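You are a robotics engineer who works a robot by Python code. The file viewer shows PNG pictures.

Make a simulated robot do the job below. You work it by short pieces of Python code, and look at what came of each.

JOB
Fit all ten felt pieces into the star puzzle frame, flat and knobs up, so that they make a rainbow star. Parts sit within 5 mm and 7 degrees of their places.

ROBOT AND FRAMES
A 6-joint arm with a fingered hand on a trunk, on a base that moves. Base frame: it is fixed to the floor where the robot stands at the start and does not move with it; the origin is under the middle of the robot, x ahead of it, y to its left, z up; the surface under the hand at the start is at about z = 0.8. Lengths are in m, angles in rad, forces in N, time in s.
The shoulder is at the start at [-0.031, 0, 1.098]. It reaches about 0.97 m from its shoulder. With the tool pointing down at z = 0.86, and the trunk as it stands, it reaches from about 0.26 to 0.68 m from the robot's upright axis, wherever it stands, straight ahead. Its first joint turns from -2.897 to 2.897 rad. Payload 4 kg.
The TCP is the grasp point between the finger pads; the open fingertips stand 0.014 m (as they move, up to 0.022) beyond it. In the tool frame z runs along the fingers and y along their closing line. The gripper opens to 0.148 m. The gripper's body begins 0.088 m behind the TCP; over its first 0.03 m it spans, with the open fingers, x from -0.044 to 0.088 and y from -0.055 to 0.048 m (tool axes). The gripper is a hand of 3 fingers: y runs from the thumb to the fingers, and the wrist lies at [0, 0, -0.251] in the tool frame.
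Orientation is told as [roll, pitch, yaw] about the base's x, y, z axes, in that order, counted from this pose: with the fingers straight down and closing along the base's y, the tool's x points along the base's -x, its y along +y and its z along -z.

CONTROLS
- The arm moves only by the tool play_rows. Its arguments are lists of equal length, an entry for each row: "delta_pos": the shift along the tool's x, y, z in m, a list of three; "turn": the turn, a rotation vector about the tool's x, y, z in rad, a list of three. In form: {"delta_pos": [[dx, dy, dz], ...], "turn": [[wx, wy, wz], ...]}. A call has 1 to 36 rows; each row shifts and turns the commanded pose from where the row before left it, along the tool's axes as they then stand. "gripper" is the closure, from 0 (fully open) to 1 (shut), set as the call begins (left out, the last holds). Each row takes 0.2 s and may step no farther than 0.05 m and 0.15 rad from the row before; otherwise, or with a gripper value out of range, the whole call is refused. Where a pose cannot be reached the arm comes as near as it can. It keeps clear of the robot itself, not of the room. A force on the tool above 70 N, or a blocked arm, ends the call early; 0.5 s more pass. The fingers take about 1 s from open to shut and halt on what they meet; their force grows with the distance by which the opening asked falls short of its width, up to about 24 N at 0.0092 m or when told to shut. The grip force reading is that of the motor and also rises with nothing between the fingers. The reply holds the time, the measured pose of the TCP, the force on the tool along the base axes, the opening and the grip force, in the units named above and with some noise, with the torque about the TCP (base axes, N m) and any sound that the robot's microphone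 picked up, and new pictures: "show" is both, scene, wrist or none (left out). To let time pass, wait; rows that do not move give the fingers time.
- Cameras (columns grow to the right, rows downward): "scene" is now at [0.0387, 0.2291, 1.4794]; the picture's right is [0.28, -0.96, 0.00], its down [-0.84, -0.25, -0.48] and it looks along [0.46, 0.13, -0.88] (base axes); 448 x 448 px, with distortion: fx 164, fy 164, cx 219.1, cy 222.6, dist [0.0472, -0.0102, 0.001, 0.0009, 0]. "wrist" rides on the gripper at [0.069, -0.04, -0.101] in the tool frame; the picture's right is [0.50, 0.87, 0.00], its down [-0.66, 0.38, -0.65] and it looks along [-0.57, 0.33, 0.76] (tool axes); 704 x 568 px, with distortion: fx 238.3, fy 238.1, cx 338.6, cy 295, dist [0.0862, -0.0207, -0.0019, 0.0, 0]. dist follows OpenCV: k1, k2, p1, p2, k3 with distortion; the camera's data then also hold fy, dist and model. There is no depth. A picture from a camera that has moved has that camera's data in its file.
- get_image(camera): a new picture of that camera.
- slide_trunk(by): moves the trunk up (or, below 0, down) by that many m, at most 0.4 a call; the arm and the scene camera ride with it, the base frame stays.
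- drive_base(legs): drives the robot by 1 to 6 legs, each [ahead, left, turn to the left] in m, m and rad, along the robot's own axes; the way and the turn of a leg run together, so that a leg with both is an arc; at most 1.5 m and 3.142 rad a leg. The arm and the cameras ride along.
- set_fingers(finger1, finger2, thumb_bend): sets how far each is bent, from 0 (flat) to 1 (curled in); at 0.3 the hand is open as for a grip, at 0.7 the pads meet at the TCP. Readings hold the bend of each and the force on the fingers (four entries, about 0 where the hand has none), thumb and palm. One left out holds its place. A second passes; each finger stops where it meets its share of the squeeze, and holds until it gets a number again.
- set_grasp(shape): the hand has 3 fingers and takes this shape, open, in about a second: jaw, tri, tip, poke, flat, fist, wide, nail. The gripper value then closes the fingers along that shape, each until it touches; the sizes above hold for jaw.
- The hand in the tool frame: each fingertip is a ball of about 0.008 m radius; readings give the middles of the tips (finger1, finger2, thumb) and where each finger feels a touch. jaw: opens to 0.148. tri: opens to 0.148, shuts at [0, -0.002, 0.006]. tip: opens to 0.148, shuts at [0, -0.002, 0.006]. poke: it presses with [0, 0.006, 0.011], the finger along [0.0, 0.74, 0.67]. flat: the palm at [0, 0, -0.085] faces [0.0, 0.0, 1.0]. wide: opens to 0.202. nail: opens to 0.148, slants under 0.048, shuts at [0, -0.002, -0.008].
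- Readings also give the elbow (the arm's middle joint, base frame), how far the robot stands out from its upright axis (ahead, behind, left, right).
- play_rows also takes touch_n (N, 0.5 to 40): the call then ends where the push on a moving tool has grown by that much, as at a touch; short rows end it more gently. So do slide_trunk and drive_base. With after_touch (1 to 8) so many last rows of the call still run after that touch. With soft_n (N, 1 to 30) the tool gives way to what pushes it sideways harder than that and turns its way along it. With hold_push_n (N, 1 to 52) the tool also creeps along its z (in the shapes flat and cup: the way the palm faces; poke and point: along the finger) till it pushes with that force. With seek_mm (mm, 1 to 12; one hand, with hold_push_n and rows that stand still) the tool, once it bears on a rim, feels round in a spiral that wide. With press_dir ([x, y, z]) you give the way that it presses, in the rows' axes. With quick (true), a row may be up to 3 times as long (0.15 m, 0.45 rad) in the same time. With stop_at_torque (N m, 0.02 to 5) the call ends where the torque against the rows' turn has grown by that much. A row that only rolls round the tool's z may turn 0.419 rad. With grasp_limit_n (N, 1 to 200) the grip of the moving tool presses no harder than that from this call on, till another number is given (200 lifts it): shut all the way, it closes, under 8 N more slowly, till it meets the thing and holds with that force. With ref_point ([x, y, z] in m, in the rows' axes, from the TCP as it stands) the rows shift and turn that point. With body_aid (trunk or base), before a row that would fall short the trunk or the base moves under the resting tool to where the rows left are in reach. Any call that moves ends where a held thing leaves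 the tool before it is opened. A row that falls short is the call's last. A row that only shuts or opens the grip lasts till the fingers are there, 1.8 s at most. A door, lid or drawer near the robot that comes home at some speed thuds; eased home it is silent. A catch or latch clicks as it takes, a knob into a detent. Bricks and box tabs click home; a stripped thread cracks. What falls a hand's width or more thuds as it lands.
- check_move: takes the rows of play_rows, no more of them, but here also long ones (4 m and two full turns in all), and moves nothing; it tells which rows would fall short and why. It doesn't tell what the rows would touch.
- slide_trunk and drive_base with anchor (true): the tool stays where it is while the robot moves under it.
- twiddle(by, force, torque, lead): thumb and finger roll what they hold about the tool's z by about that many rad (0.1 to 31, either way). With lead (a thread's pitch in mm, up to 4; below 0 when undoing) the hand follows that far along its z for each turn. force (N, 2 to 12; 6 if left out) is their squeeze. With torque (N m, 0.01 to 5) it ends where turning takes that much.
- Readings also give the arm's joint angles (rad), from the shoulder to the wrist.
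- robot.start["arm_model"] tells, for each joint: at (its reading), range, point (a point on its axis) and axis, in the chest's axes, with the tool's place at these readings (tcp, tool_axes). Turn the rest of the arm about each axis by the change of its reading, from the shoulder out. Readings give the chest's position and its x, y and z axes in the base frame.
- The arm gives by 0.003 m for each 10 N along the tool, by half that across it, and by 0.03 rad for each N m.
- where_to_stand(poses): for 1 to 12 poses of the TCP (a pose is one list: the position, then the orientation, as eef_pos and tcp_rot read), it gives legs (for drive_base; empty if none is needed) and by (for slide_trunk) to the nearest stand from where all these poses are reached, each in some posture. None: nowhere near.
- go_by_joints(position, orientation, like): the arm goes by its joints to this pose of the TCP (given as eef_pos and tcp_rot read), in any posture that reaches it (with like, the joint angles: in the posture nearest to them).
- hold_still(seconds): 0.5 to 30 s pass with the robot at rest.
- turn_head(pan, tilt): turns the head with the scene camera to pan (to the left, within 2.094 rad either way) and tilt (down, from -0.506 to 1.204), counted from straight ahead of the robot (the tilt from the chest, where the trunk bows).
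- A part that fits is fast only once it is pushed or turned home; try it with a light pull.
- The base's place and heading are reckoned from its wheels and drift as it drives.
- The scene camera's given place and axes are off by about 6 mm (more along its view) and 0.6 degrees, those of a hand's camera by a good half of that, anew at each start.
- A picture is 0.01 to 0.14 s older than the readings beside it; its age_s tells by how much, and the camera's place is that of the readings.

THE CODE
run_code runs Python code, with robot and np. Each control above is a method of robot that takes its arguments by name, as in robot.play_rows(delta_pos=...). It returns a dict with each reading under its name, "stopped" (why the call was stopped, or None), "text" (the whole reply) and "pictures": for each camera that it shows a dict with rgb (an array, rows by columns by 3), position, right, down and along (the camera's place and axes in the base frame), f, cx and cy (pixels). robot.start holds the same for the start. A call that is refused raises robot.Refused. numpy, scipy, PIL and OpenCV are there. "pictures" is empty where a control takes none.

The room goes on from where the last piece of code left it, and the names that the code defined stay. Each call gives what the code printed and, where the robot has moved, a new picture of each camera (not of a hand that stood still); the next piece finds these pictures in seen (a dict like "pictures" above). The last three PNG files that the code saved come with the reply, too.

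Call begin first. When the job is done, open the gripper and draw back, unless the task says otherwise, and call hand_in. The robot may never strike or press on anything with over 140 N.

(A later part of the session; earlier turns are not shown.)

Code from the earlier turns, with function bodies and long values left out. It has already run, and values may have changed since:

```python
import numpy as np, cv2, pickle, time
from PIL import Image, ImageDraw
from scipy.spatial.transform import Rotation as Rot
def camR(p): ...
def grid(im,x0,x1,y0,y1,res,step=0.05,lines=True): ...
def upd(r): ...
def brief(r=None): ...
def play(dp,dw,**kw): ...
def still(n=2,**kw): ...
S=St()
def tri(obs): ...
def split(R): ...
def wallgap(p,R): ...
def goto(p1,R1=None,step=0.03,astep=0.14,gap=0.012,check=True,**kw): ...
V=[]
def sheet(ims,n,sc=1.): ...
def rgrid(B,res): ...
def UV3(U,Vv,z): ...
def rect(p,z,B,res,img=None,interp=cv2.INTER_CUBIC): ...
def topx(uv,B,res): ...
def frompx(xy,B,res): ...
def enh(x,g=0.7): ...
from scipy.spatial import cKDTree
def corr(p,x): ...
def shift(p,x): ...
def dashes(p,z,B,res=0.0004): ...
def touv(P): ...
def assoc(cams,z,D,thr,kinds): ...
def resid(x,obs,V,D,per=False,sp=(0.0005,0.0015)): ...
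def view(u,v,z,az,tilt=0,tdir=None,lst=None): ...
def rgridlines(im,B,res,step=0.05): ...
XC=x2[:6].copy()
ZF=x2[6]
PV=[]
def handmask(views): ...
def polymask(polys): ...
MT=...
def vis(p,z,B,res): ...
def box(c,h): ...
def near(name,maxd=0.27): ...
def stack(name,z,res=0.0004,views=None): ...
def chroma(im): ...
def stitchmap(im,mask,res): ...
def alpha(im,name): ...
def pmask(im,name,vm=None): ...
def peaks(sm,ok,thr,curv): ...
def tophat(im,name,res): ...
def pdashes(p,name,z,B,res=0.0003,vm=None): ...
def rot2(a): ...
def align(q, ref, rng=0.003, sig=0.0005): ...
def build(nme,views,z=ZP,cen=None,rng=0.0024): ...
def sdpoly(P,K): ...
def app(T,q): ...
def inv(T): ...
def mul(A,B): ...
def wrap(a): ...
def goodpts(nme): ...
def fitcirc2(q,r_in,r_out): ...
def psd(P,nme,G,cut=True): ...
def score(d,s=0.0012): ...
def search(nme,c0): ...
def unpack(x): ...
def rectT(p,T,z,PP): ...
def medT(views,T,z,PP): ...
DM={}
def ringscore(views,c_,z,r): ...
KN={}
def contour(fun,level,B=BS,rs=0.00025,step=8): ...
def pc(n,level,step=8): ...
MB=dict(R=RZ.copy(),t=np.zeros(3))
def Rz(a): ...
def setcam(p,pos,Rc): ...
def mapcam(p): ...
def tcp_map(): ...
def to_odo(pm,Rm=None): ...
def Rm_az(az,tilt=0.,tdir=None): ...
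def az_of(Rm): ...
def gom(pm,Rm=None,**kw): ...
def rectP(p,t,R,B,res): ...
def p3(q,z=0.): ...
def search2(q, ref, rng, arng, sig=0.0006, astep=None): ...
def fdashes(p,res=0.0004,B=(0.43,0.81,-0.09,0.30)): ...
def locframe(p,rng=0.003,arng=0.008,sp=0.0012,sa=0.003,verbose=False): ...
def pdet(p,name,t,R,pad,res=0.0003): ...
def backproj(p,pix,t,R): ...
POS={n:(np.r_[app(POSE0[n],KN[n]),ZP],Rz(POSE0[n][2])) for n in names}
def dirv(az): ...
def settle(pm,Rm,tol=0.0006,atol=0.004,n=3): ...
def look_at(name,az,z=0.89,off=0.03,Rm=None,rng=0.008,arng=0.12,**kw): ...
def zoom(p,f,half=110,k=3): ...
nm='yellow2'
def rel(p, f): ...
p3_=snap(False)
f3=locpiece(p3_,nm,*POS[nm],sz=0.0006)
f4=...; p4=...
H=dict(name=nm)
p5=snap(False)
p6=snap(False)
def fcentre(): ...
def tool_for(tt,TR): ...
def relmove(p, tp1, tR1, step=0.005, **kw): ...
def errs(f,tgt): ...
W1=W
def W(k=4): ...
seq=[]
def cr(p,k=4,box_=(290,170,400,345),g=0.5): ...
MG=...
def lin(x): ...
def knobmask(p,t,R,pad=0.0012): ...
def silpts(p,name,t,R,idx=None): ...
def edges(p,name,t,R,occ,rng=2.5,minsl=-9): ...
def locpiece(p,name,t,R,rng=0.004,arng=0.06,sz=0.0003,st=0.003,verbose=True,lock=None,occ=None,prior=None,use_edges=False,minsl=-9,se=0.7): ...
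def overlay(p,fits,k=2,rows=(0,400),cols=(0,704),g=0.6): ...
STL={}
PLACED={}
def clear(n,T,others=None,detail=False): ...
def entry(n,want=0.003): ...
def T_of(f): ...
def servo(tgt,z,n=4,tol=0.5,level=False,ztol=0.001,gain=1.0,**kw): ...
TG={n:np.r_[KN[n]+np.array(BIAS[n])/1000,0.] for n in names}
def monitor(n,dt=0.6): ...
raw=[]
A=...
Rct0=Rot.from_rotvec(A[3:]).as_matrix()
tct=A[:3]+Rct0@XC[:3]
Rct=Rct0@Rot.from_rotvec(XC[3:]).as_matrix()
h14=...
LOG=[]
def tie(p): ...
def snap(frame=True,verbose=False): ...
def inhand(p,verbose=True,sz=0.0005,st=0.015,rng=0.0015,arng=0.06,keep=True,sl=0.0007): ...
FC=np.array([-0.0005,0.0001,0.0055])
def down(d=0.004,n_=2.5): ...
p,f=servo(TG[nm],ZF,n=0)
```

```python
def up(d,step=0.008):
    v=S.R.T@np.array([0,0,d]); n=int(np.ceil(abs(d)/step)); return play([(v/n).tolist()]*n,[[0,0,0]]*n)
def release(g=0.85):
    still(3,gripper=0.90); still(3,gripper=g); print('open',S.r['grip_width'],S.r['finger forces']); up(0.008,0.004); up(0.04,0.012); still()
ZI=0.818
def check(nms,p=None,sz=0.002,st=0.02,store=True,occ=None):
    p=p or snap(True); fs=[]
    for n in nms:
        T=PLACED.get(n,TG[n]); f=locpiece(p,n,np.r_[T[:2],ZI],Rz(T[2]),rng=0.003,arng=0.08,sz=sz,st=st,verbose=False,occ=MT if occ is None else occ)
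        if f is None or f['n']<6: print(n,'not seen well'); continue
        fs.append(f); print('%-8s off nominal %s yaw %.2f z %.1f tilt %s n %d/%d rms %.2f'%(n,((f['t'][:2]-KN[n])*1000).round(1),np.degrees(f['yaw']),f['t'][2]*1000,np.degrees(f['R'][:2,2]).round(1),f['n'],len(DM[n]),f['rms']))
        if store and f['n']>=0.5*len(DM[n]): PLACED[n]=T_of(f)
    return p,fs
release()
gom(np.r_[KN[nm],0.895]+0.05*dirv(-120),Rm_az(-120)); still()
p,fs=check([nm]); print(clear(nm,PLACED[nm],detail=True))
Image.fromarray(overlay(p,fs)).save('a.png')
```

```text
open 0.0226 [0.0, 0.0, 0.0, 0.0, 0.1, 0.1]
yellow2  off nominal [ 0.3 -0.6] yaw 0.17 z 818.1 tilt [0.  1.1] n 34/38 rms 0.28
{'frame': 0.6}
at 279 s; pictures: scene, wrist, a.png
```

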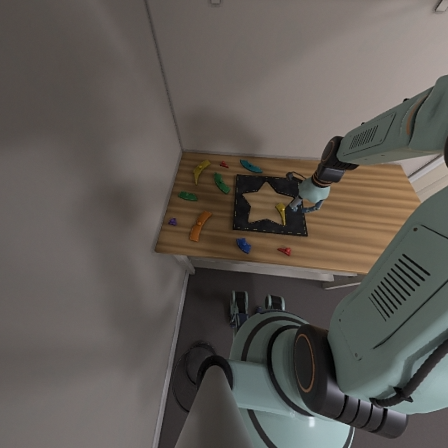

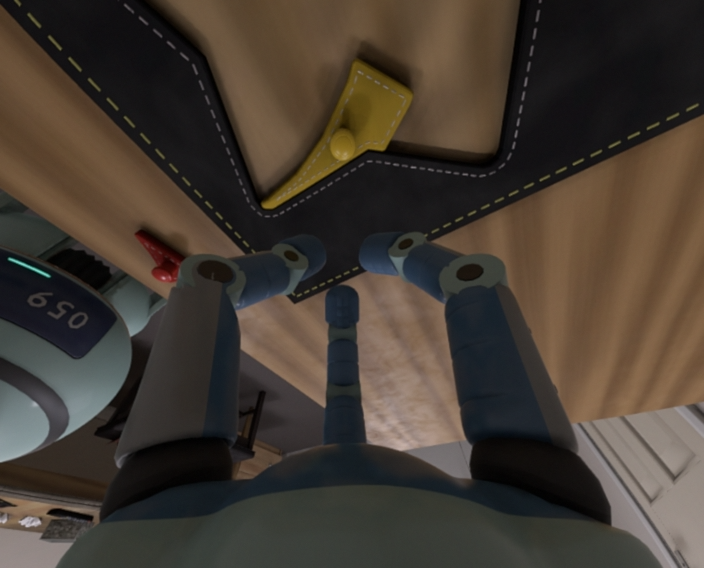

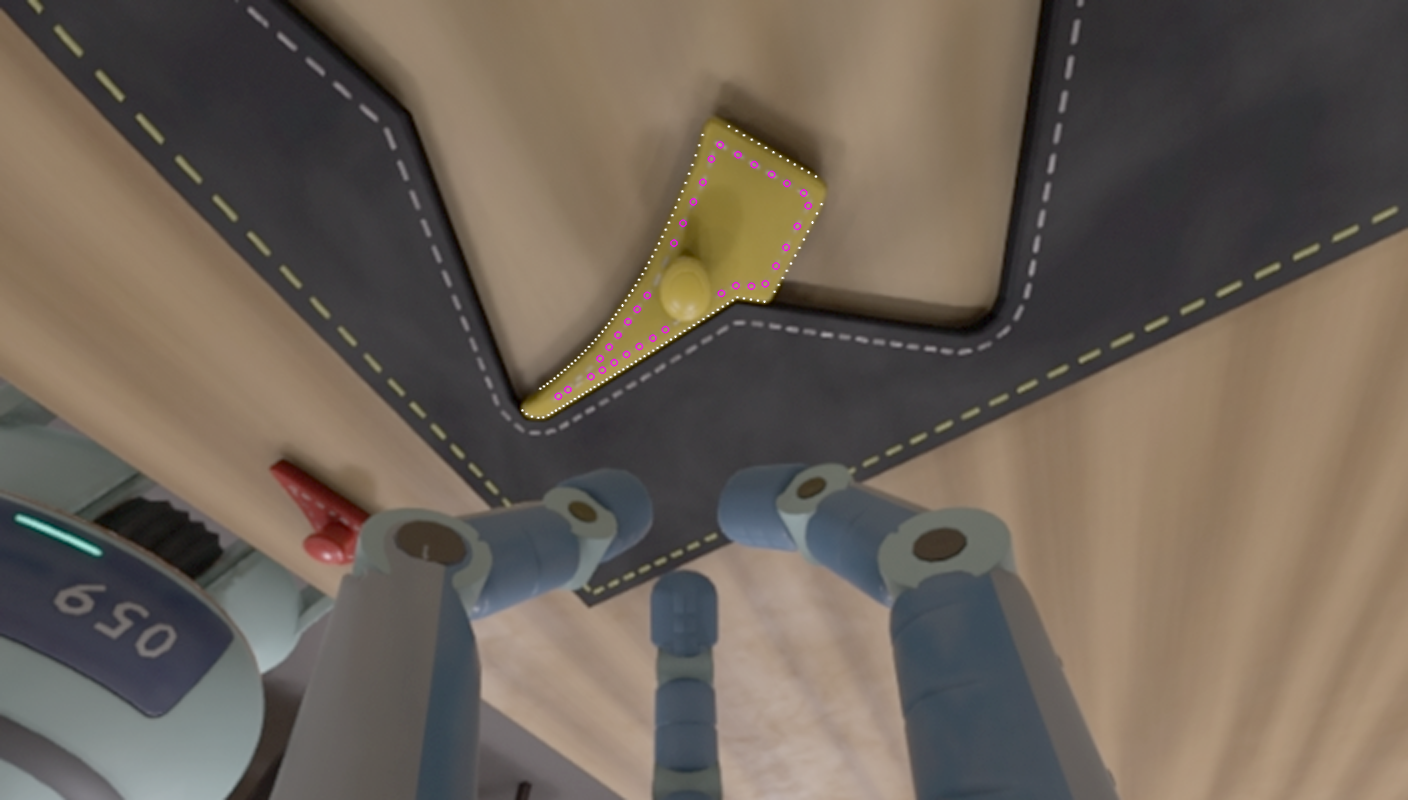

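```python
h15=r'''
GZ=0.0168
def locfree(p,name,occ=None,**kw):
    k=dict(rng=0.004,arng=0.1,sz=0.0012,st=0.005,occ=MT if occ is None else occ); k.update(kw)
    t,R=POS[name]; f=locpiece(p,name,t,R,**k); return f
def approach(name,az,Rm=None,first=True,g=0.8,frame=False,off=0.03,zh=0.858):
    Rm=Rm_az(az) if Rm is None else Rm; t,R=POS[name]; ax=Rm[:,2]
    if first:
        gom(np.r_[t[:2],0.89]+off*dirv(az),Rm,gripper=g); still()
        p=snap(frame); f=locfree(p,name,rng=0.008,arng=0.15)
        if f is None or f['n']<0.4*len(DM[name]): Image.fromarray(overlay(p,[f])).save('a.png'); raise RuntimeError('piece not where expected')
        POS[name]=(np.r_[f['t'][:2],t[2]],Rz(f['yaw'])); t,R=POS[name]
    gom(t-ax*(zh-t[2]),Rm,step=0.012,gripper=g); still()
    p=snap(frame); f=locfree(p,name)
    if f is None or f['n']<0.3*len(DM[name]): Image.fromarray(overlay(p,[f])).save('a.png'); raise RuntimeError('piece not where expected')
    return p,f,Rm
def grab(name,p,f,Rm,gz=None,frame=False,occ=None):
    gz=GZ if gz is None else gz; z0=POS[name][0][2]
    def goal(f): return f['t']+f['R'][:,2]*0.011-Rm@np.r_[FC[:2],gz-0.011]
    # across first, then down
    g_=goal(f); d=p['tR'].T@(g_-p['tp'])
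    relmove(p,g_-Rm[:,2]*d[2],Rm); p_=dict(tp=g_-Rm[:,2]*d[2],tR=Rm)
    r=relmove(p_,g_,Rm,step=0.006,touch_n=3)
    if r['stopped']: raise RuntimeError('touch on the way down')
    for i in range(3):
        still(); p=snap(frame); POS[name]=(np.r_[f['t'][:2],z0],Rz(f['yaw'])); f=locfree(p,name,occ=occ,use_edges=True,arng=0.04,sz=0.0015)
        if f is None: Image.fromarray(overlay(p,[])).save('a.png'); raise RuntimeError('lost it')
        e=goal(f)-p['tp']; print('   to go',(e*1000).round(1))
        if np.linalg.norm(e)>0.005: Image.fromarray(overlay(p,[f])).save('a.png'); raise RuntimeError('too far off')
        if np.linalg.norm(e[:2])<0.0006 and abs(e[2])<0.001 or i==2: break
        relmove(p,goal(f),p['tR'],step=0.002)
    im0=zoom(p,f,100,3)[:,250:950]
    H.clear(); H['name']=name; H['t'],H['R']=rel(p,f); H['z0']=H['t'][2]; H['n0']=H['R'][:,2].copy(); H['pre']=(p,f)
    H['t']=np.r_[FC[:2]-H['n0'][:2]*0.011,H['z0']]
    r=still(6,gripper=0.955,grasp_limit_n=7); print('grip',r['grip_width'],r['finger forces'],r.get('mean force'))
    p=snap(frame); y0=f['yaw']; f=inhand(p,st=0.008,arng=0.12)
    if f is not None: print('   turned by the grip %.1f'%np.degrees(wrap(f['yaw']-y0)))
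    return p,f,im0
def lift(d=0.05):
    up(0.01,0.004); up(d-0.01,0.012); still(); p=snap(False); f=inhand(p); print('held',S.r['grip_width'],S.r['finger forces']); return p,f
def carry(name,T,z=0.865,**kw):
    tp1,tR1=tool_for(np.r_[T[:2],z],Rz(T[2])); k=dict(step=0.025,astep=0.12); k.update(kw)
    if np.hypot(*tR1[:2,2])<0.03:
        Rv=Rm_az(0); Rv=Rz(wrap(T[2]-np.arctan2((Rv@H['R'])[1,0],(Rv@H['R'])[0,0])))@Rv; tR1=Rv; tp1=np.r_[T[:2],z]-Rv@H['t']
    gom(tp1,tR1,**k); still(); brief()
'''
open('h15.py','w').write(h15); exec(h15)
nm='red2'
p,f,Rm=approach(nm,-90); brief()
p,f,im0=grab(nm,p,f,Rm)
im1=zoom(p,f,100,3)[:,250:950]
Image.fromarray(np.hstack([im0,im1])).save('a.png')
```

```text
red2 t(mm) [399.6  38.6 811. ] yaw 23.58 tilt [-0.  0.] n 13+0/19 e 0 rms 0.24 sd [0.06 0.16 0.64 0.28 0.28 0.25]
red2 t(mm) [400.2  37.8 811.1] yaw 23.60 tilt [ 0. -0.] n 10+0/19 e 0 rms 0.19 sd [0.11 0.36 0.82 0.28 0.28 0.43]
t 283.4 p [0.3795, 0.1282, 0.8587] rot [0.001, 0.004, -1.862] F [0.5, -0.1, 0.1] w 0.0305 gf 0.1 q [0.108, 0.11, 0.0, 2.482, 0.059, 0.377, 0.346]
red2 t(mm) [400.6  37.8 809.9] yaw 23.64 tilt [-0.1  0. ] n 12+0/19 e 25 rms 0.21 sd [0.06 0.29 0.5  0.27 0.26 0.25]
   to go [-1.1 -0.1  0.6]
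red2 t(mm) [399.6  37.3 810. ] yaw 23.63 tilt [-0.1  0. ] n 10+0/19 e 24 rms 0.31 sd [0.08 0.32 0.55 0.27 0.26 0.29]
   to go [-0.1  0.   0.8]
grip 0.0125 [5.8, 5.5, 0.0, 0.0, 5.5, 0.0] [0.09, -0.01, 0.03]
red2 t(mm) [399.5  36.9 809.9] yaw 19.59 tilt [-0.4  0.2] n 4+0/19 e 13 rms 0.17 sd [0.27 0.24 0.45 0.44 0.44 0.85]
   in hand [-1.   0.1 16.1] normal [ 0.2 -0.5] yaw 40.31
   turned by the grip -4.0
at 289 s; pictures: scene, wrist, a.png
```

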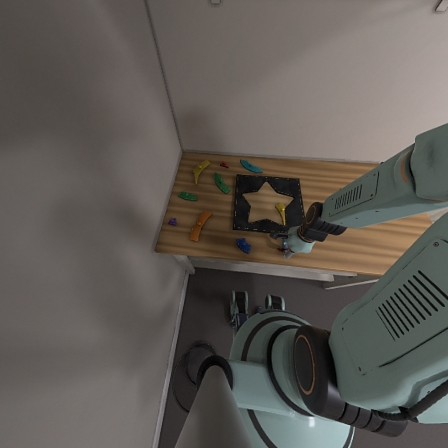

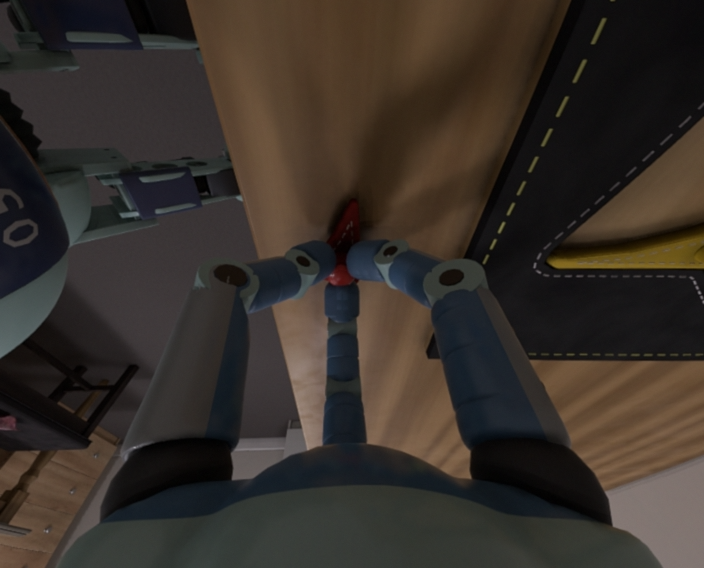

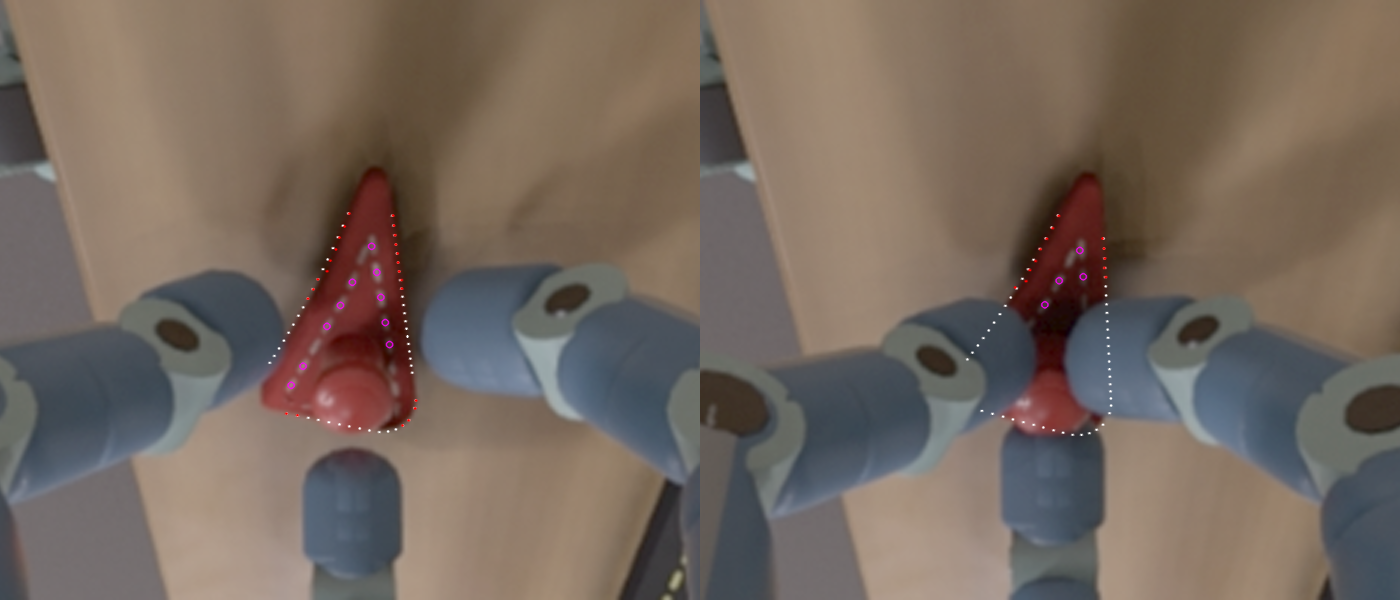

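```python
for n in ('red1','red2'):
    O,g=pc(n,0.0037,6); st_=pc(n,0,2)[0]; k=cKDTree(st_).query(O)[0]<0.0105
    k&=np.abs(np.einsum('ij,ij->i',g,np.roll(g,2,0)))>0.8
    STL[n]=((O-g*0.0037-KN[n])[k],g[k])
h16=r'''
def insert(name,want=0.003,tol=0.7,minclear=0.0012,level=True):
    E=entry(name,want); H['E']=E
    carry(name,E)
    p,f=servo(E,ZI+0.010+0.018,n=1,tol=tol,level=level,step=0.006)
    if f is None: return p,f
    if clear(name,T_of(f)).min()<-0.004: print('too far off'); return p,f
    p,f=servo(E,ZI+0.010+0.004,n=5,tol=tol,level=level,step=0.004,touch_n=3)
    if f is not None and clear(name,T_of(f)).min()>minclear:
        p,f=servo(E,ZI+0.0012,n=1,tol=tol,step=0.002,touch_n=2.5)
    else: print('not lowered')
    return p,f
'''
open('h16.py','w').write(h16); exec(h16)
p,f=lift()
p,f=insert(nm)
Image.fromarray(zoom(p,f)).save('a.png')
```

```text
red2 t(mm) [399.4  37.5 861.1] yaw 17.52 tilt [-0.7  0.3] n 4+0/19 e 25 rms 0.33 sd [0.2  0.25 0.45 0.77 0.72 0.58]
   in hand [-1.3 -0.2 16. ] normal [ 0.1 -0.8] yaw 42.50
held 0.0118 [6.3, 5.6, 0.0, 0.0, 5.8, 0.0]
entry red2 [-1.6  4.6  0.2] {'frame': 3.4}
t 294.9 p [0.6386, 0.1558, 0.8788] rot [0.001, -0.002, -2.168] F [-0.2, 0.9, 0.3] w 0.0123 gf 7.1 q [0.105, 0.55, 0.0, 1.55, 0.019, 0.874, 0.698]
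0 d [ 0.92 -0.19] yaw 1.86 worst 1.62 bot [853.3 853.8] tilt [-0.1  0.6] n 2 25 92 hand [-1.1 -0.  15.9] {'frame': 2.2} F [0.28, 0.17, -0.41]
1 d [-0.19 -0.75] yaw -2.27 worst 2.1 bot [835.8 836.8] tilt [-0.2  1.2] n 3 25 92 hand [-1.2  0.1 16.1] {'frame': 2.3} F [-0.35, 0.03, 0.09]
0 d [-0.15 -0.78] yaw -2.11 worst 2.05 bot [835.8 836.8] tilt [-0.2  1.2] n 3 24 90 hand [-1.1  0.1 16.1] {'frame': 2.3} F [-0.35, 0.03, 0.09]
1 d [0.14 0.53] yaw 0.59 worst 0.89 bot [822.  822.6] tilt [ 0.  -0.6] n 4 25 85 hand [-1.  -0.1 16. ] {'frame': 3.4} F [-0.09, 0.26, -0.08]
2 d [ 0.23 -0.36] yaw 0.15 worst 0.4 bot [822.  822.5] tilt [-0.  -0.6] n 4 25 84 hand [-0.9 -0.1 16. ] {'frame': 3.2} F [0.08, 0.17, 0.0]
0 d [ 0.2  -0.38] yaw 0.16 worst 0.4 bot [822.  822.6] tilt [-0.  -0.6] n 4 25 83 hand [-0.9 -0.1 16. ] {'frame': 3.2} F [0.08, 0.17, 0.0]
1 d [-0.75  0.  ] yaw -0.43 worst 0.88 bot [809.4 809.5] tilt [-0.1 -0.1] n 4 25 77 hand [-1.  -0.2 16. ] {'frame': 3.0} F [-0.05, 0.01, 0.01]
at 302 s; pictures: scene, wrist, a.png
```

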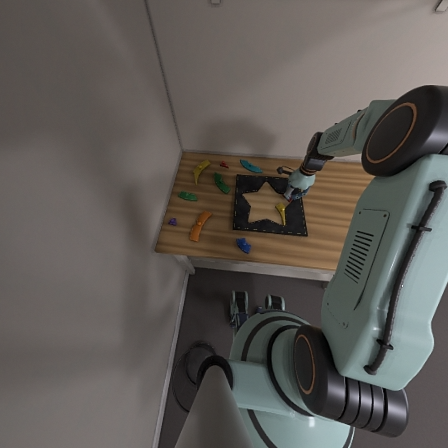

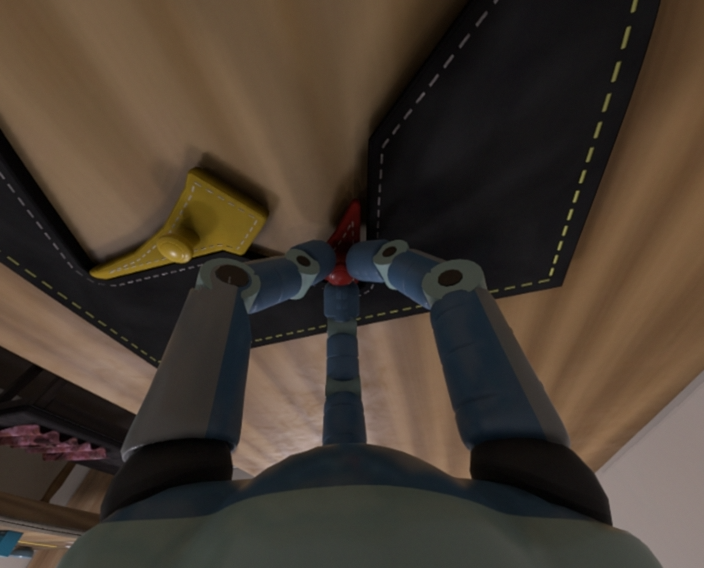

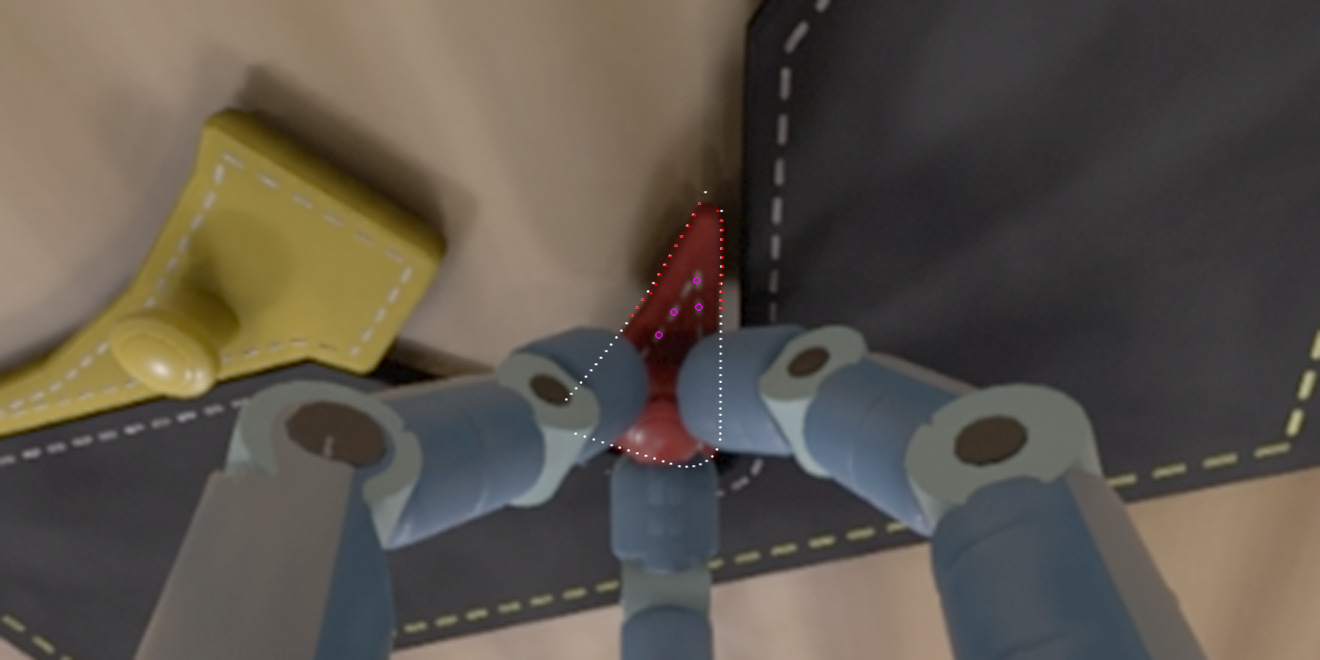

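```python
def finish(name,tol=0.5,n=4,T=None):
    T=TG[name] if T is None else T
    p,f=servo(T,ZI+0.0008,n=n,tol=tol,step=0.002,touch_n=3)
    down(); p,f=servo(T,ZI,n=0); return p,f
def inspect(name,az,others=(),off=0.05,z=0.895):
    gom(np.r_[KN[name],z]+off*dirv(az),Rm_az(az)); still()
    p,fs=check([name]+list(others))
    if name in PLACED: print(clear(name,PLACED[name],detail=True))
    Image.fromarray(overlay(p,fs)).save('b.png'); return p,fs
_clear=clear
def clear(n,T,others=None,detail=False):
    others=PLACED if others is None else others
    return _clear(n,T,{m:v for m,v in others.items() if not(n[:3]=='red' and m[:3]=='red')},detail)
p,f=finish(nm); Image.fromarray(zoom(p,f)).save('a.png')
if errs(f,TG[nm])['worst']<1.5 and f['t'][2]<ZI+0.0015:
    release(); inspect(nm,-114,['yellow2'])
```

```text
0 d [-2.4   4.62] yaw -0.48 worst 5.39 bot [809.4 809.4] tilt [0. 0.] n 4 25 77 hand [-1.1 -0.2 16. ] {'frame': 2.9} F [-0.05, 0.01, 0.01]
1 d [ 0.15 -0.17] yaw -0.34 worst 0.41 bot [808.3 808.9] tilt [-0.2 -0.6] n 4 24 74 hand [-1.  -0.3 16. ] {'frame': 0.3} F [-0.33, 0.78, 0.23]
STOPPED: stopped in row 4: the force on the tool changed by as much as was asked; the commanded pose now lies on the row's line, as far along as the tool got
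mean F [0.16, 0.4, 0.79] [-0.01, 0.02, 0.0]
0 d [ 0.07 -0.19] yaw 0.02 worst 0.22 bot [807.9 808.1] tilt [-0.2 -0. ] n 4 24 73 hand [-1.2 -0.2 16.1] {'frame': 0.2} F [0.16, 0.4, 0.79]
open 0.0231 [0.0, 0.1, 0.0, 0.0, 0.0, 0.1]
red2     off nominal [ 0.3 -0.8] yaw -0.16 z 818.5 tilt [-0.3  0.1] n 15/19 rms 0.16
yellow2  off nominal [ 0.1 -0.5] yaw 0.19 z 818.3 tilt [ 0.  -0.1] n 34/38 rms 0.26
{'frame': 0.6}
at 311 s; pictures: scene, wrist, a.png, b.png
```

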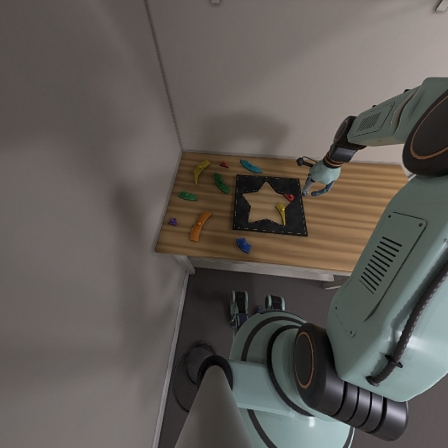

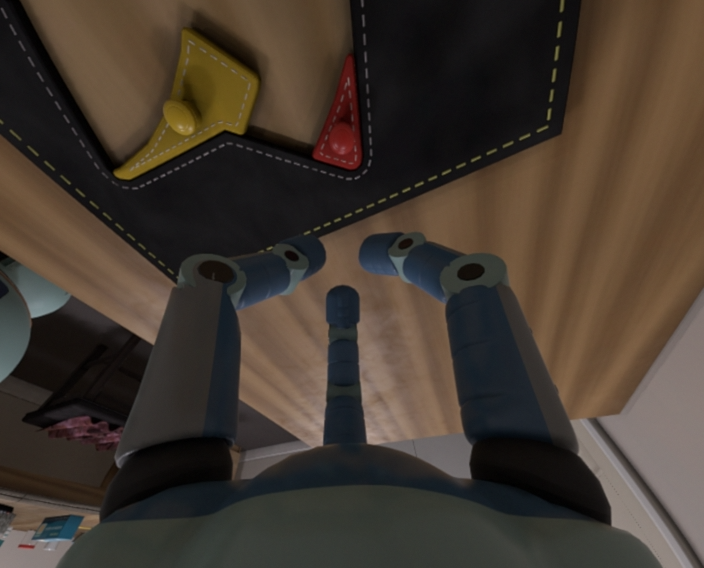

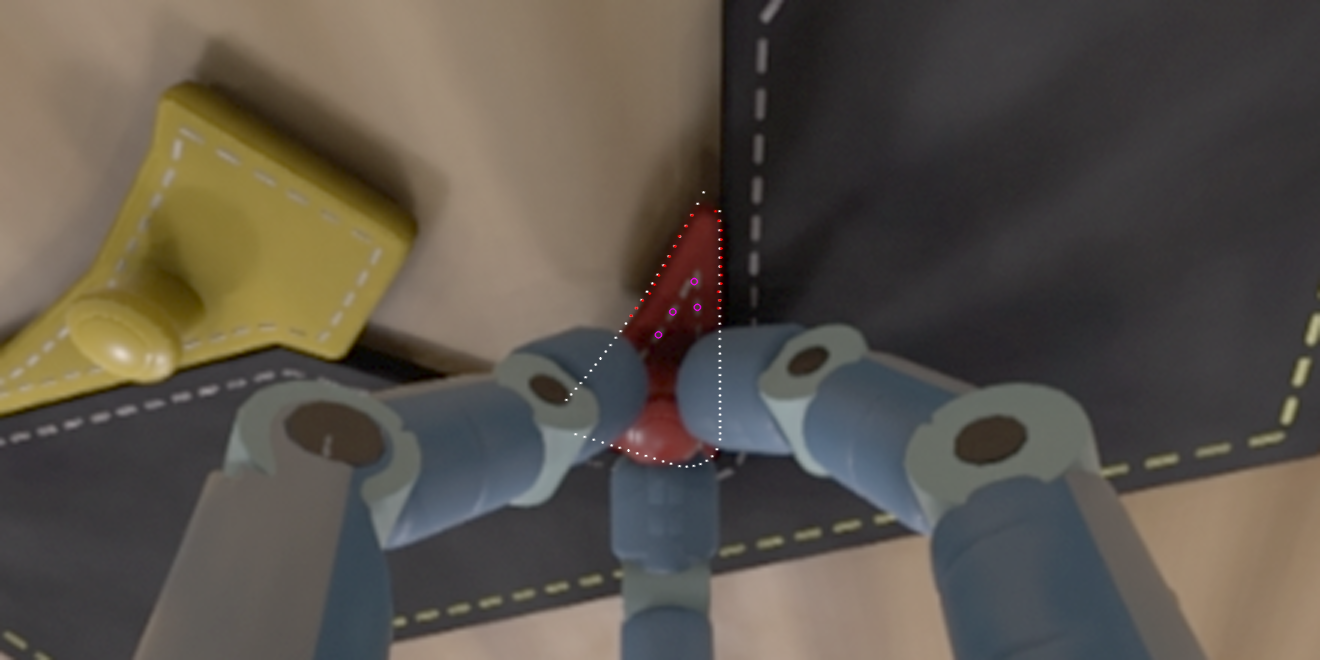

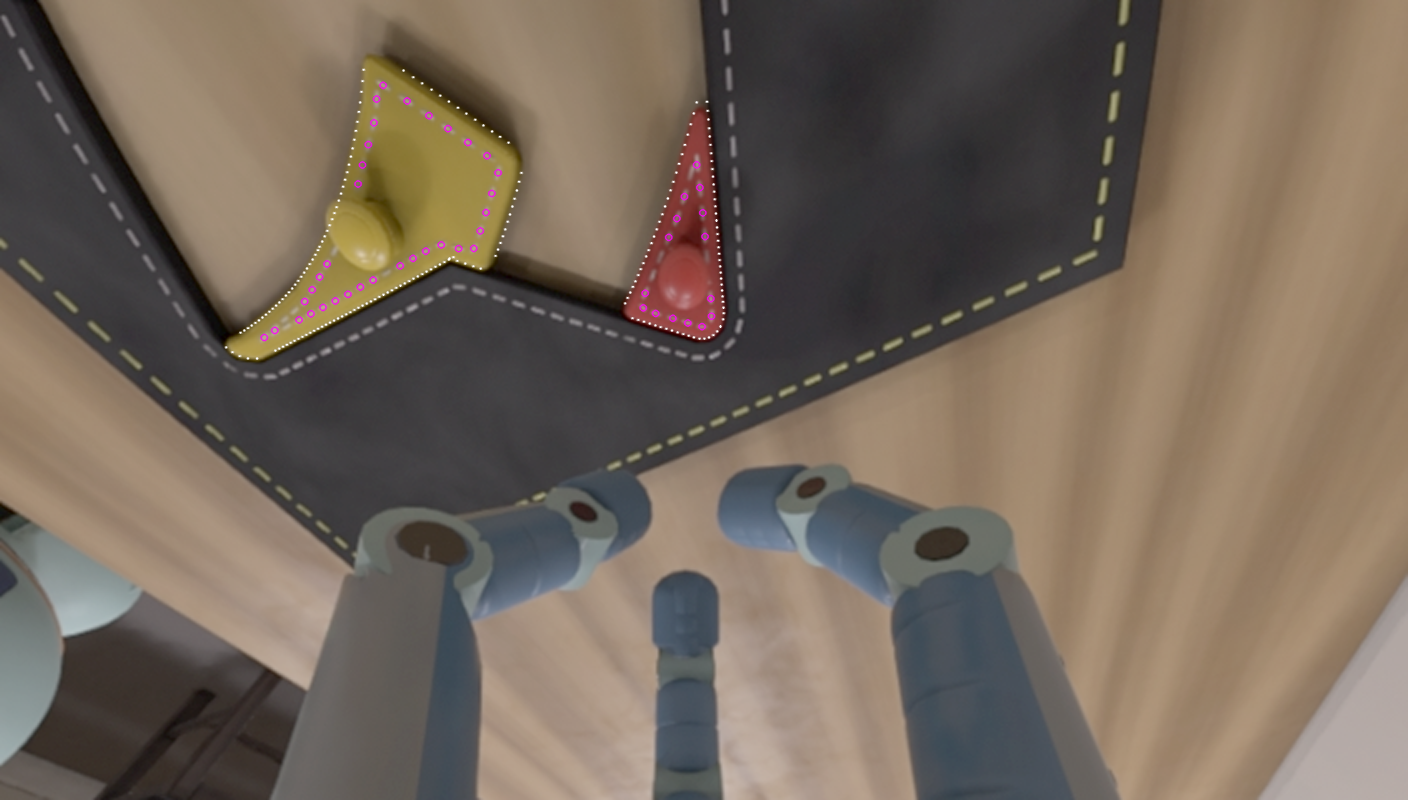

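```python
gom([0.60,0.10,0.92],Rm_az(-40),gripper=0.8)
gom([0.484,0.43,0.90],Rm_az(30)); still(); brief()
r=upd(robot.turn_head(pan=0.55,tilt=0.75)); ps=r['pictures']['scene']
ps=setcam(ps,MB['R']@ps['position']+MB['t'],MB['R']@camR(ps).T); tp,tR=tcp_map()
dv=tp-ps['position']; dv[2]=0; dv/=np.linalg.norm(dv); left=np.array([-dv[1],dv[0],0]); print(dv)
Rp=np.c_[[0,0,1.],left,np.cross([0,0,1.],left)]
Bv=(-0.03,0.40,-0.15,0.15); im,_=rectP(ps,tp,Rp,Bv,0.0005)
grid(enh(im,0.6),*Bv,0.0005,0.025).save('a.png')
p=snap(False); f=locfree(p,'purple',rng=0.008,arng=0.15)
Bw=(0.38,0.62,0.44,0.62); grid(enh(rectP(p,np.array([0,0,0.8]),np.eye(3),Bw,0.0003)[0]),*Bw,0.0003,0.02).save('b.png')
```

```text
t 317.4 p [0.377, 0.528, 0.9006] rot [0.001, -0.002, 0.222] F [-0.2, -0.4, -0.1] w 0.0309 gf 0.1 q [-0.78, 0.485, 0.0, 1.689, -0.162, 0.85, -0.696]
[0.94601036 0.32413639 0.        ]
purple not found
at 319 s; pictures: scene, wrist, a.png, b.png
```

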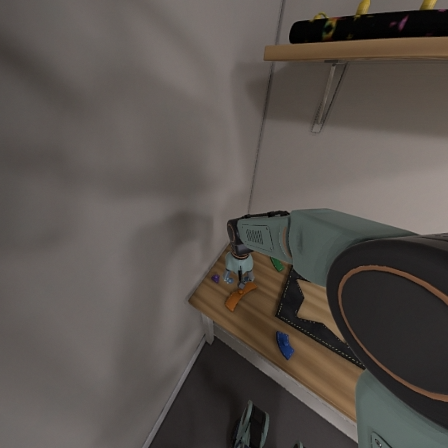

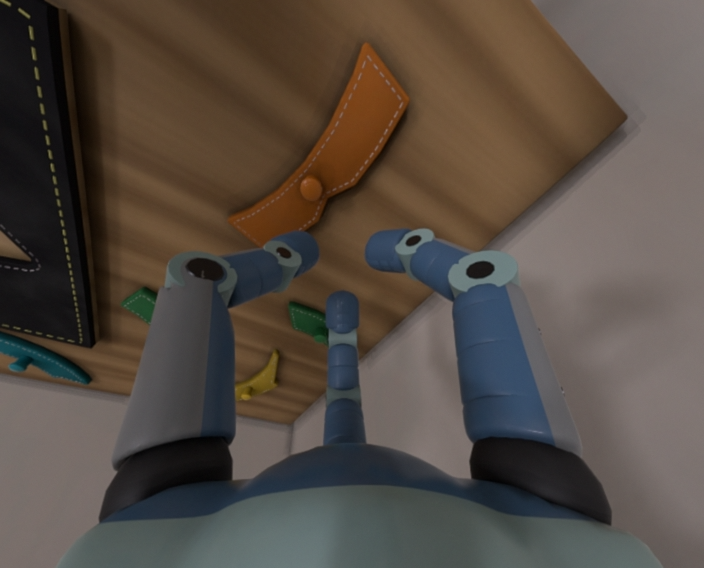

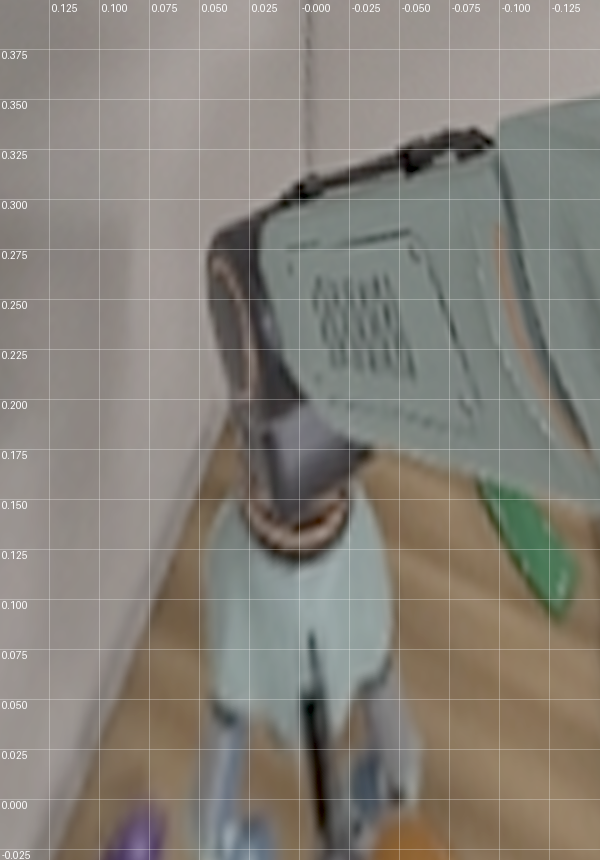

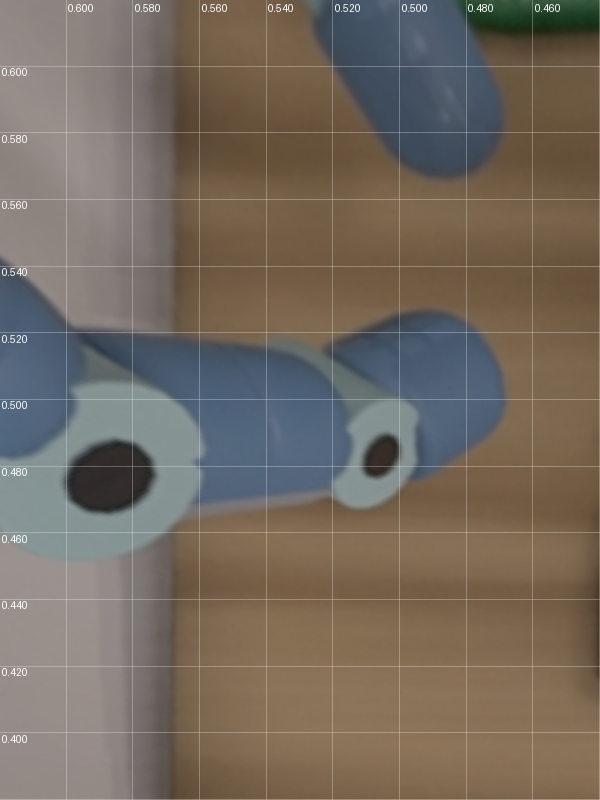

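```python
UW,VW=0.935,0.568
def wallgap(p,R):
    tips=np.array(S.r['fingertips']); pts=[(t,0.011) for t in tips]
    for t in tips:
        e=np.r_[t[:2]/max(1e-6,np.linalg.norm(t[:2])),0]; pts.append((e*max(0.052,0.5*np.linalg.norm(t[:2])+0.025)+[0,0,-0.03],0.013)); pts.append((e*0.038+[0,0,-0.085],0.016))
    pts+=[([0,0,-0.105],0.048),([0.069,-0.04,-0.11],0.03),([0,0,-0.17],0.052),([0,0,-0.251],0.065)]
    g=[]
    for t,r in pts:
        u,v,_=MB['R']@(p+R@np.array(t))+MB['t']; g.append((UW-u-r,VW-v-r))
    return np.min(g,0)
upd(robot.turn_head(pan=0.55,tilt=0.95))
nm='purple'; Rm=Rm_az(30,11,90); t=POS[nm][0]
print(Rm[:,2],wallgap(*to_odo(t-Rm[:,2]*0.018,Rm)),wallgap(*to_odo(t-Rm[:,2]*0.048,Rm)))
gom(t-Rm[:,2]*0.085,Rm,step=0.012,touch_n=4)
p,f,Rm=approach(nm,30,Rm,first=False); brief()
Image.fromarray(zoom(p,f)).save('a.png')
```

```text
[ 0.          0.190809   -0.98162718] [0.38586044 0.01756477] [0.38586044 0.02328904]
purple t(mm) [485.2 521.2 810.9] yaw 90.11 tilt [ 0. -0.] n 11+2/15 e 0 rms 0.13 sd [0.29 0.32 0.66 0.27 0.27 0.33]
t 325.3 p [0.3565, 0.6062, 0.8572] rot [0.194, 0.0, 0.231] F [-0.6, -0.7, -0.7] w 0.0307 gf 0.0 q [-0.817, 0.613, 0.0, 1.62, 0.017, 0.653, -0.798]
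at 325 s; pictures: scene, wrist, a.png
```

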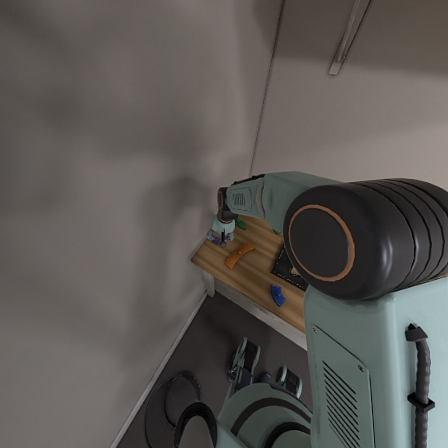

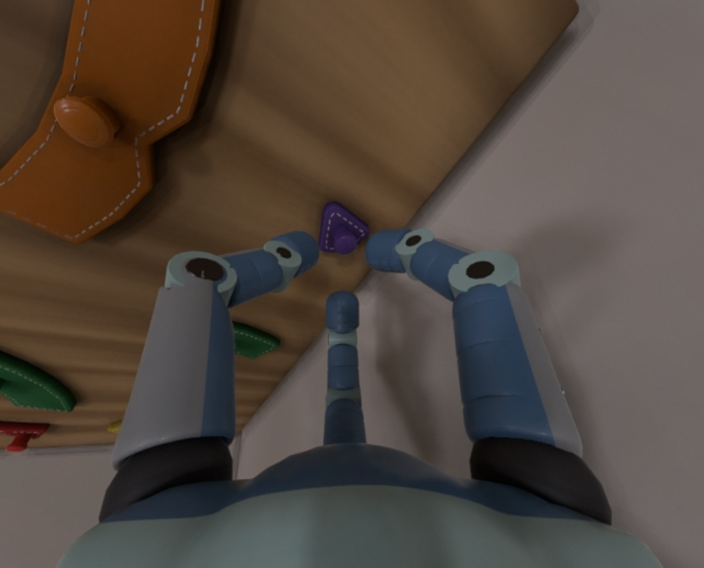

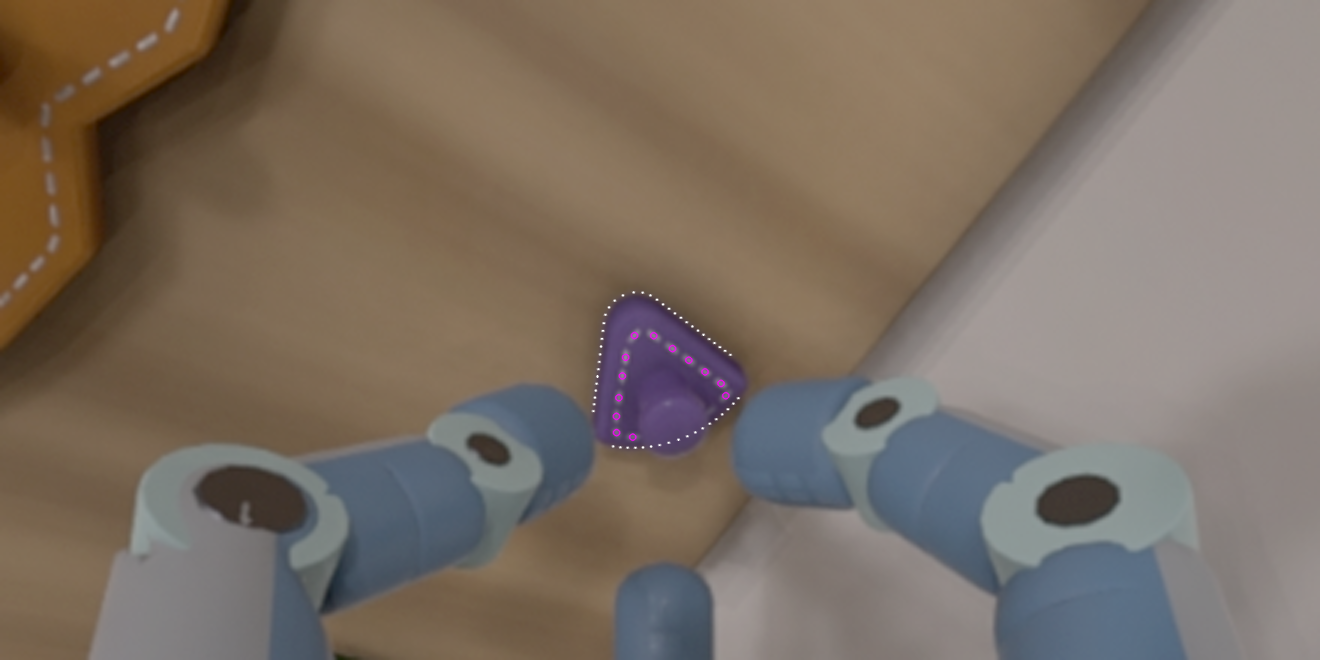

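```python
p,f,im0=grab(nm,p,f,Rm,gz=0.018)
ims=[im0,zoom(p,f,100,3)[:,250:950] if f else im0*0]
if S.r['grip_width']>0.008:
    v=S.R.T@MB['R'].T@np.array([0,-0.001,0.004]); play([v.tolist()]*3+[(v*3).tolist()]*3,[[0,0,0]]*6); still()
    p=snap(False); f=inhand(p,st=0.15,arng=0.12); print(S.r['finger forces'])
    ims.append(zoom(p,f,100,3)[:,250:950] if f else im0*0)
sheet(ims,3,0.66).save('a.png')
```

```text
purple t(mm) [483.9 521.4 809.1] yaw 89.90 tilt [-0.2 -0. ] n 7+2/15 e 24 rms 0.24 sd [0.28 0.3  0.54 0.27 0.26 0.38]
   to go [ 0.7  0.1 -1.2]
purple t(mm) [484.7 520.9 810.8] yaw 89.80 tilt [-0.2 -0.1] n 7+1/15 e 23 rms 0.21 sd [0.27 0.27 0.5  0.27 0.26 0.35]
   to go [ 0.3 -0.3  0.2]
grip 0.0137 [5.6, 5.4, 0.1, 0.0, 4.8, 0.0] [0.03, 0.01, 0.12]
purple t(mm) [483.8 521.  810.9] yaw 92.68 tilt [ 0.1 -0.1] n 1+0/15 e 10 rms 0.41 sd [0.28 0.41 0.46 0.46 0.45 1.52]
   in hand [ 0.1 -2.2 17.5] normal [-0.1 10.8] yaw 87.53
   turned by the grip 2.9
purple t(mm) [483.4 509.2 858.1] yaw 92.10 tilt [ 6.2 -0.5] n 1+0/15 e 9 rms 0.07 sd [0.34 1.48 0.45 8.07 1.94 4.03]
   in hand [ 0.2 -2.5 17.5] normal [-5.8 10.4] yaw 87.71
[5.8, 5.4, 0.0, 0.1, 4.8, 0.0]
at 333 s; pictures: scene, wrist, a.png
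```

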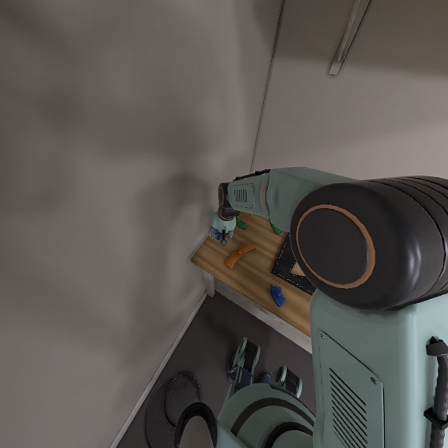

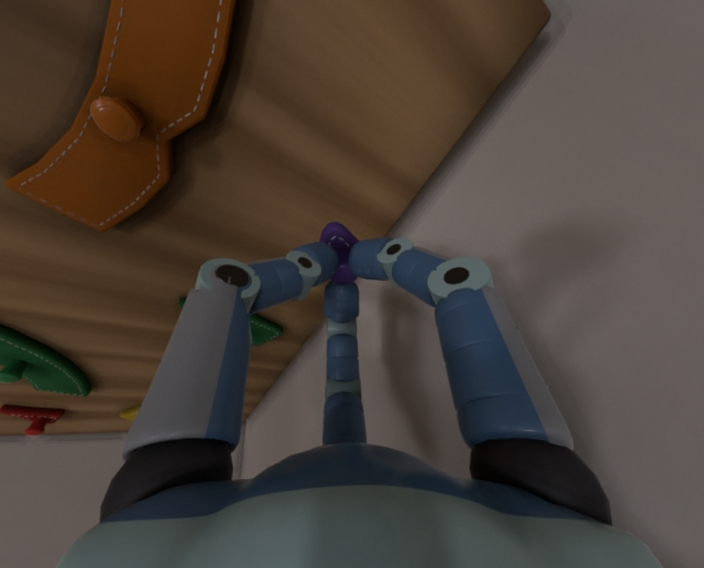

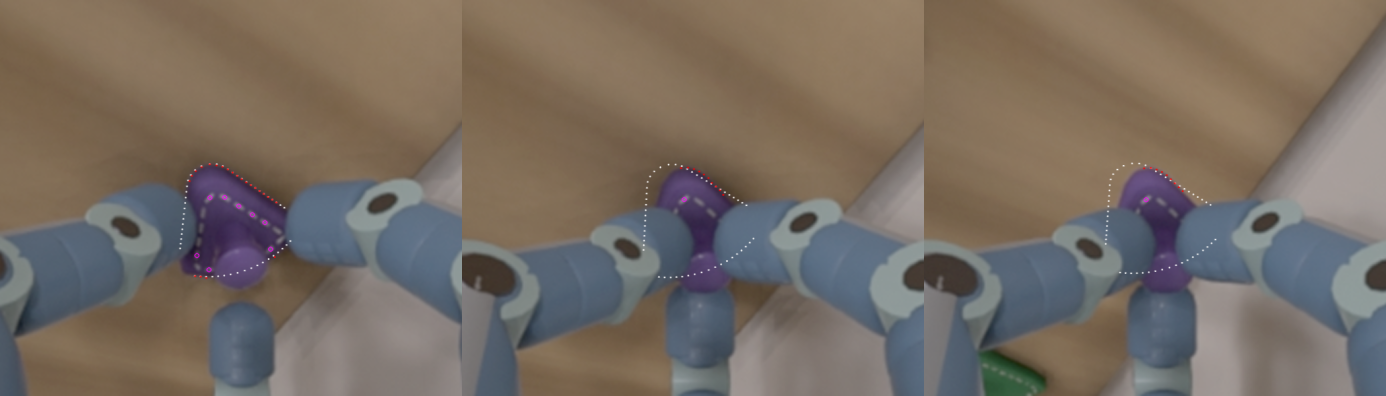

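```python
tp,tR=tcp_map(); gom([0.50,0.40,0.90],tR,step=0.02)
gom([0.60,0.14,0.885],Rm_az(-60),step=0.025); still(); brief(); print(S.r['finger forces'])
p=snap(True); pre_t,pre_R=rel(*H['pre'])
yaw0,w0=split(np.diag([1.,1,1])@pre_R@np.diag([1,-1,-1]) @np.diag([1,-1,-1]))
n_=pre_R[:,2]; ax=np.cross(n_,[0,0,-1.]); ang=np.arcsin(np.linalg.norm(ax)); ax/=np.linalg.norm(ax)
ims=[];res_=[]
for frac,dy in [(1,0),(1,0.1),(1,-0.1),(0.5,0),(0.5,-0.1),(0.5,0.1)]:
    hR=Rot.from_rotvec(ax*ang*frac).as_matrix()@pre_R@Rz(dy); ht=np.r_[FC[:2]-hR[:2,2]*0.011,0.0175]
    f=locpiece(p,nm,p['tp']+p['tR']@ht,p['tR']@hR,rng=0.001,arng=0.02,sz=0.001,st=0.05,lock=(p['tp']+p['tR']@FC,0.0005),occ=MG,use_edges=True)
    res_.append(f); ims.append(zoom(p,f,60,5)[100:,400:850] if f else np.zeros((500,450,3),np.uint8))
sheet(ims,3).save('a.png')
```

```text
t 338.8 p [0.5567, 0.2707, 0.8855] rot [0.004, 0.0, -1.335] F [1.3, -0.4, -0.3] w 0.0119 gf 6.9 q [-0.147, 0.419, 0.0, 1.777, -0.037, 0.773, 0.15]
[6.0, 4.9, 0.0, 0.0, 4.1, 0.1]
purple t(mm) [602.7 137.1 869.5] yaw -10.60 tilt [3.4 1.9] n 2+0/15 e 15 rms 0.07 sd [0.31 0.33 0.68 1.02 1.15 1.33]
purple t(mm) [604.3 138.7 867.9] yaw 13.20 tilt [-7.2 -3.7] n 1+0/15 e 10 rms 0.47 sd [0.36 0.46 0.73 1.5  1.58 2.71]
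purple t(mm) [602.7 137.1 869.5] yaw -10.59 tilt [3.4 1.9] n 2+0/15 e 15 rms 0.07 sd [0.31 0.33 0.68 1.02 1.14 1.33]
purple t(mm) [601.7 138.2 868.4] yaw 4.19 tilt [ 5.5 -2.4] n 1+0/15 e 8 rms 0.08 sd [0.6  0.36 0.73 1.34 2.8  2.17]
purple t(mm) [602.7 137.1 869.5] yaw -10.89 tilt [4.4 1.9] n 2+0/15 e 15 rms 0.04 sd [0.3  0.33 0.68 1.01 1.14 1.31]
purple t(mm) [601.9 138.4 868.4] yaw 5.39 tilt [ 5.2 -2.9] n 1+0/15 e 7 rms 0.08 sd [0.61 0.38 0.73 1.39 2.82 2.3 ]
at 339 s; pictures: scene, wrist, a.png
```

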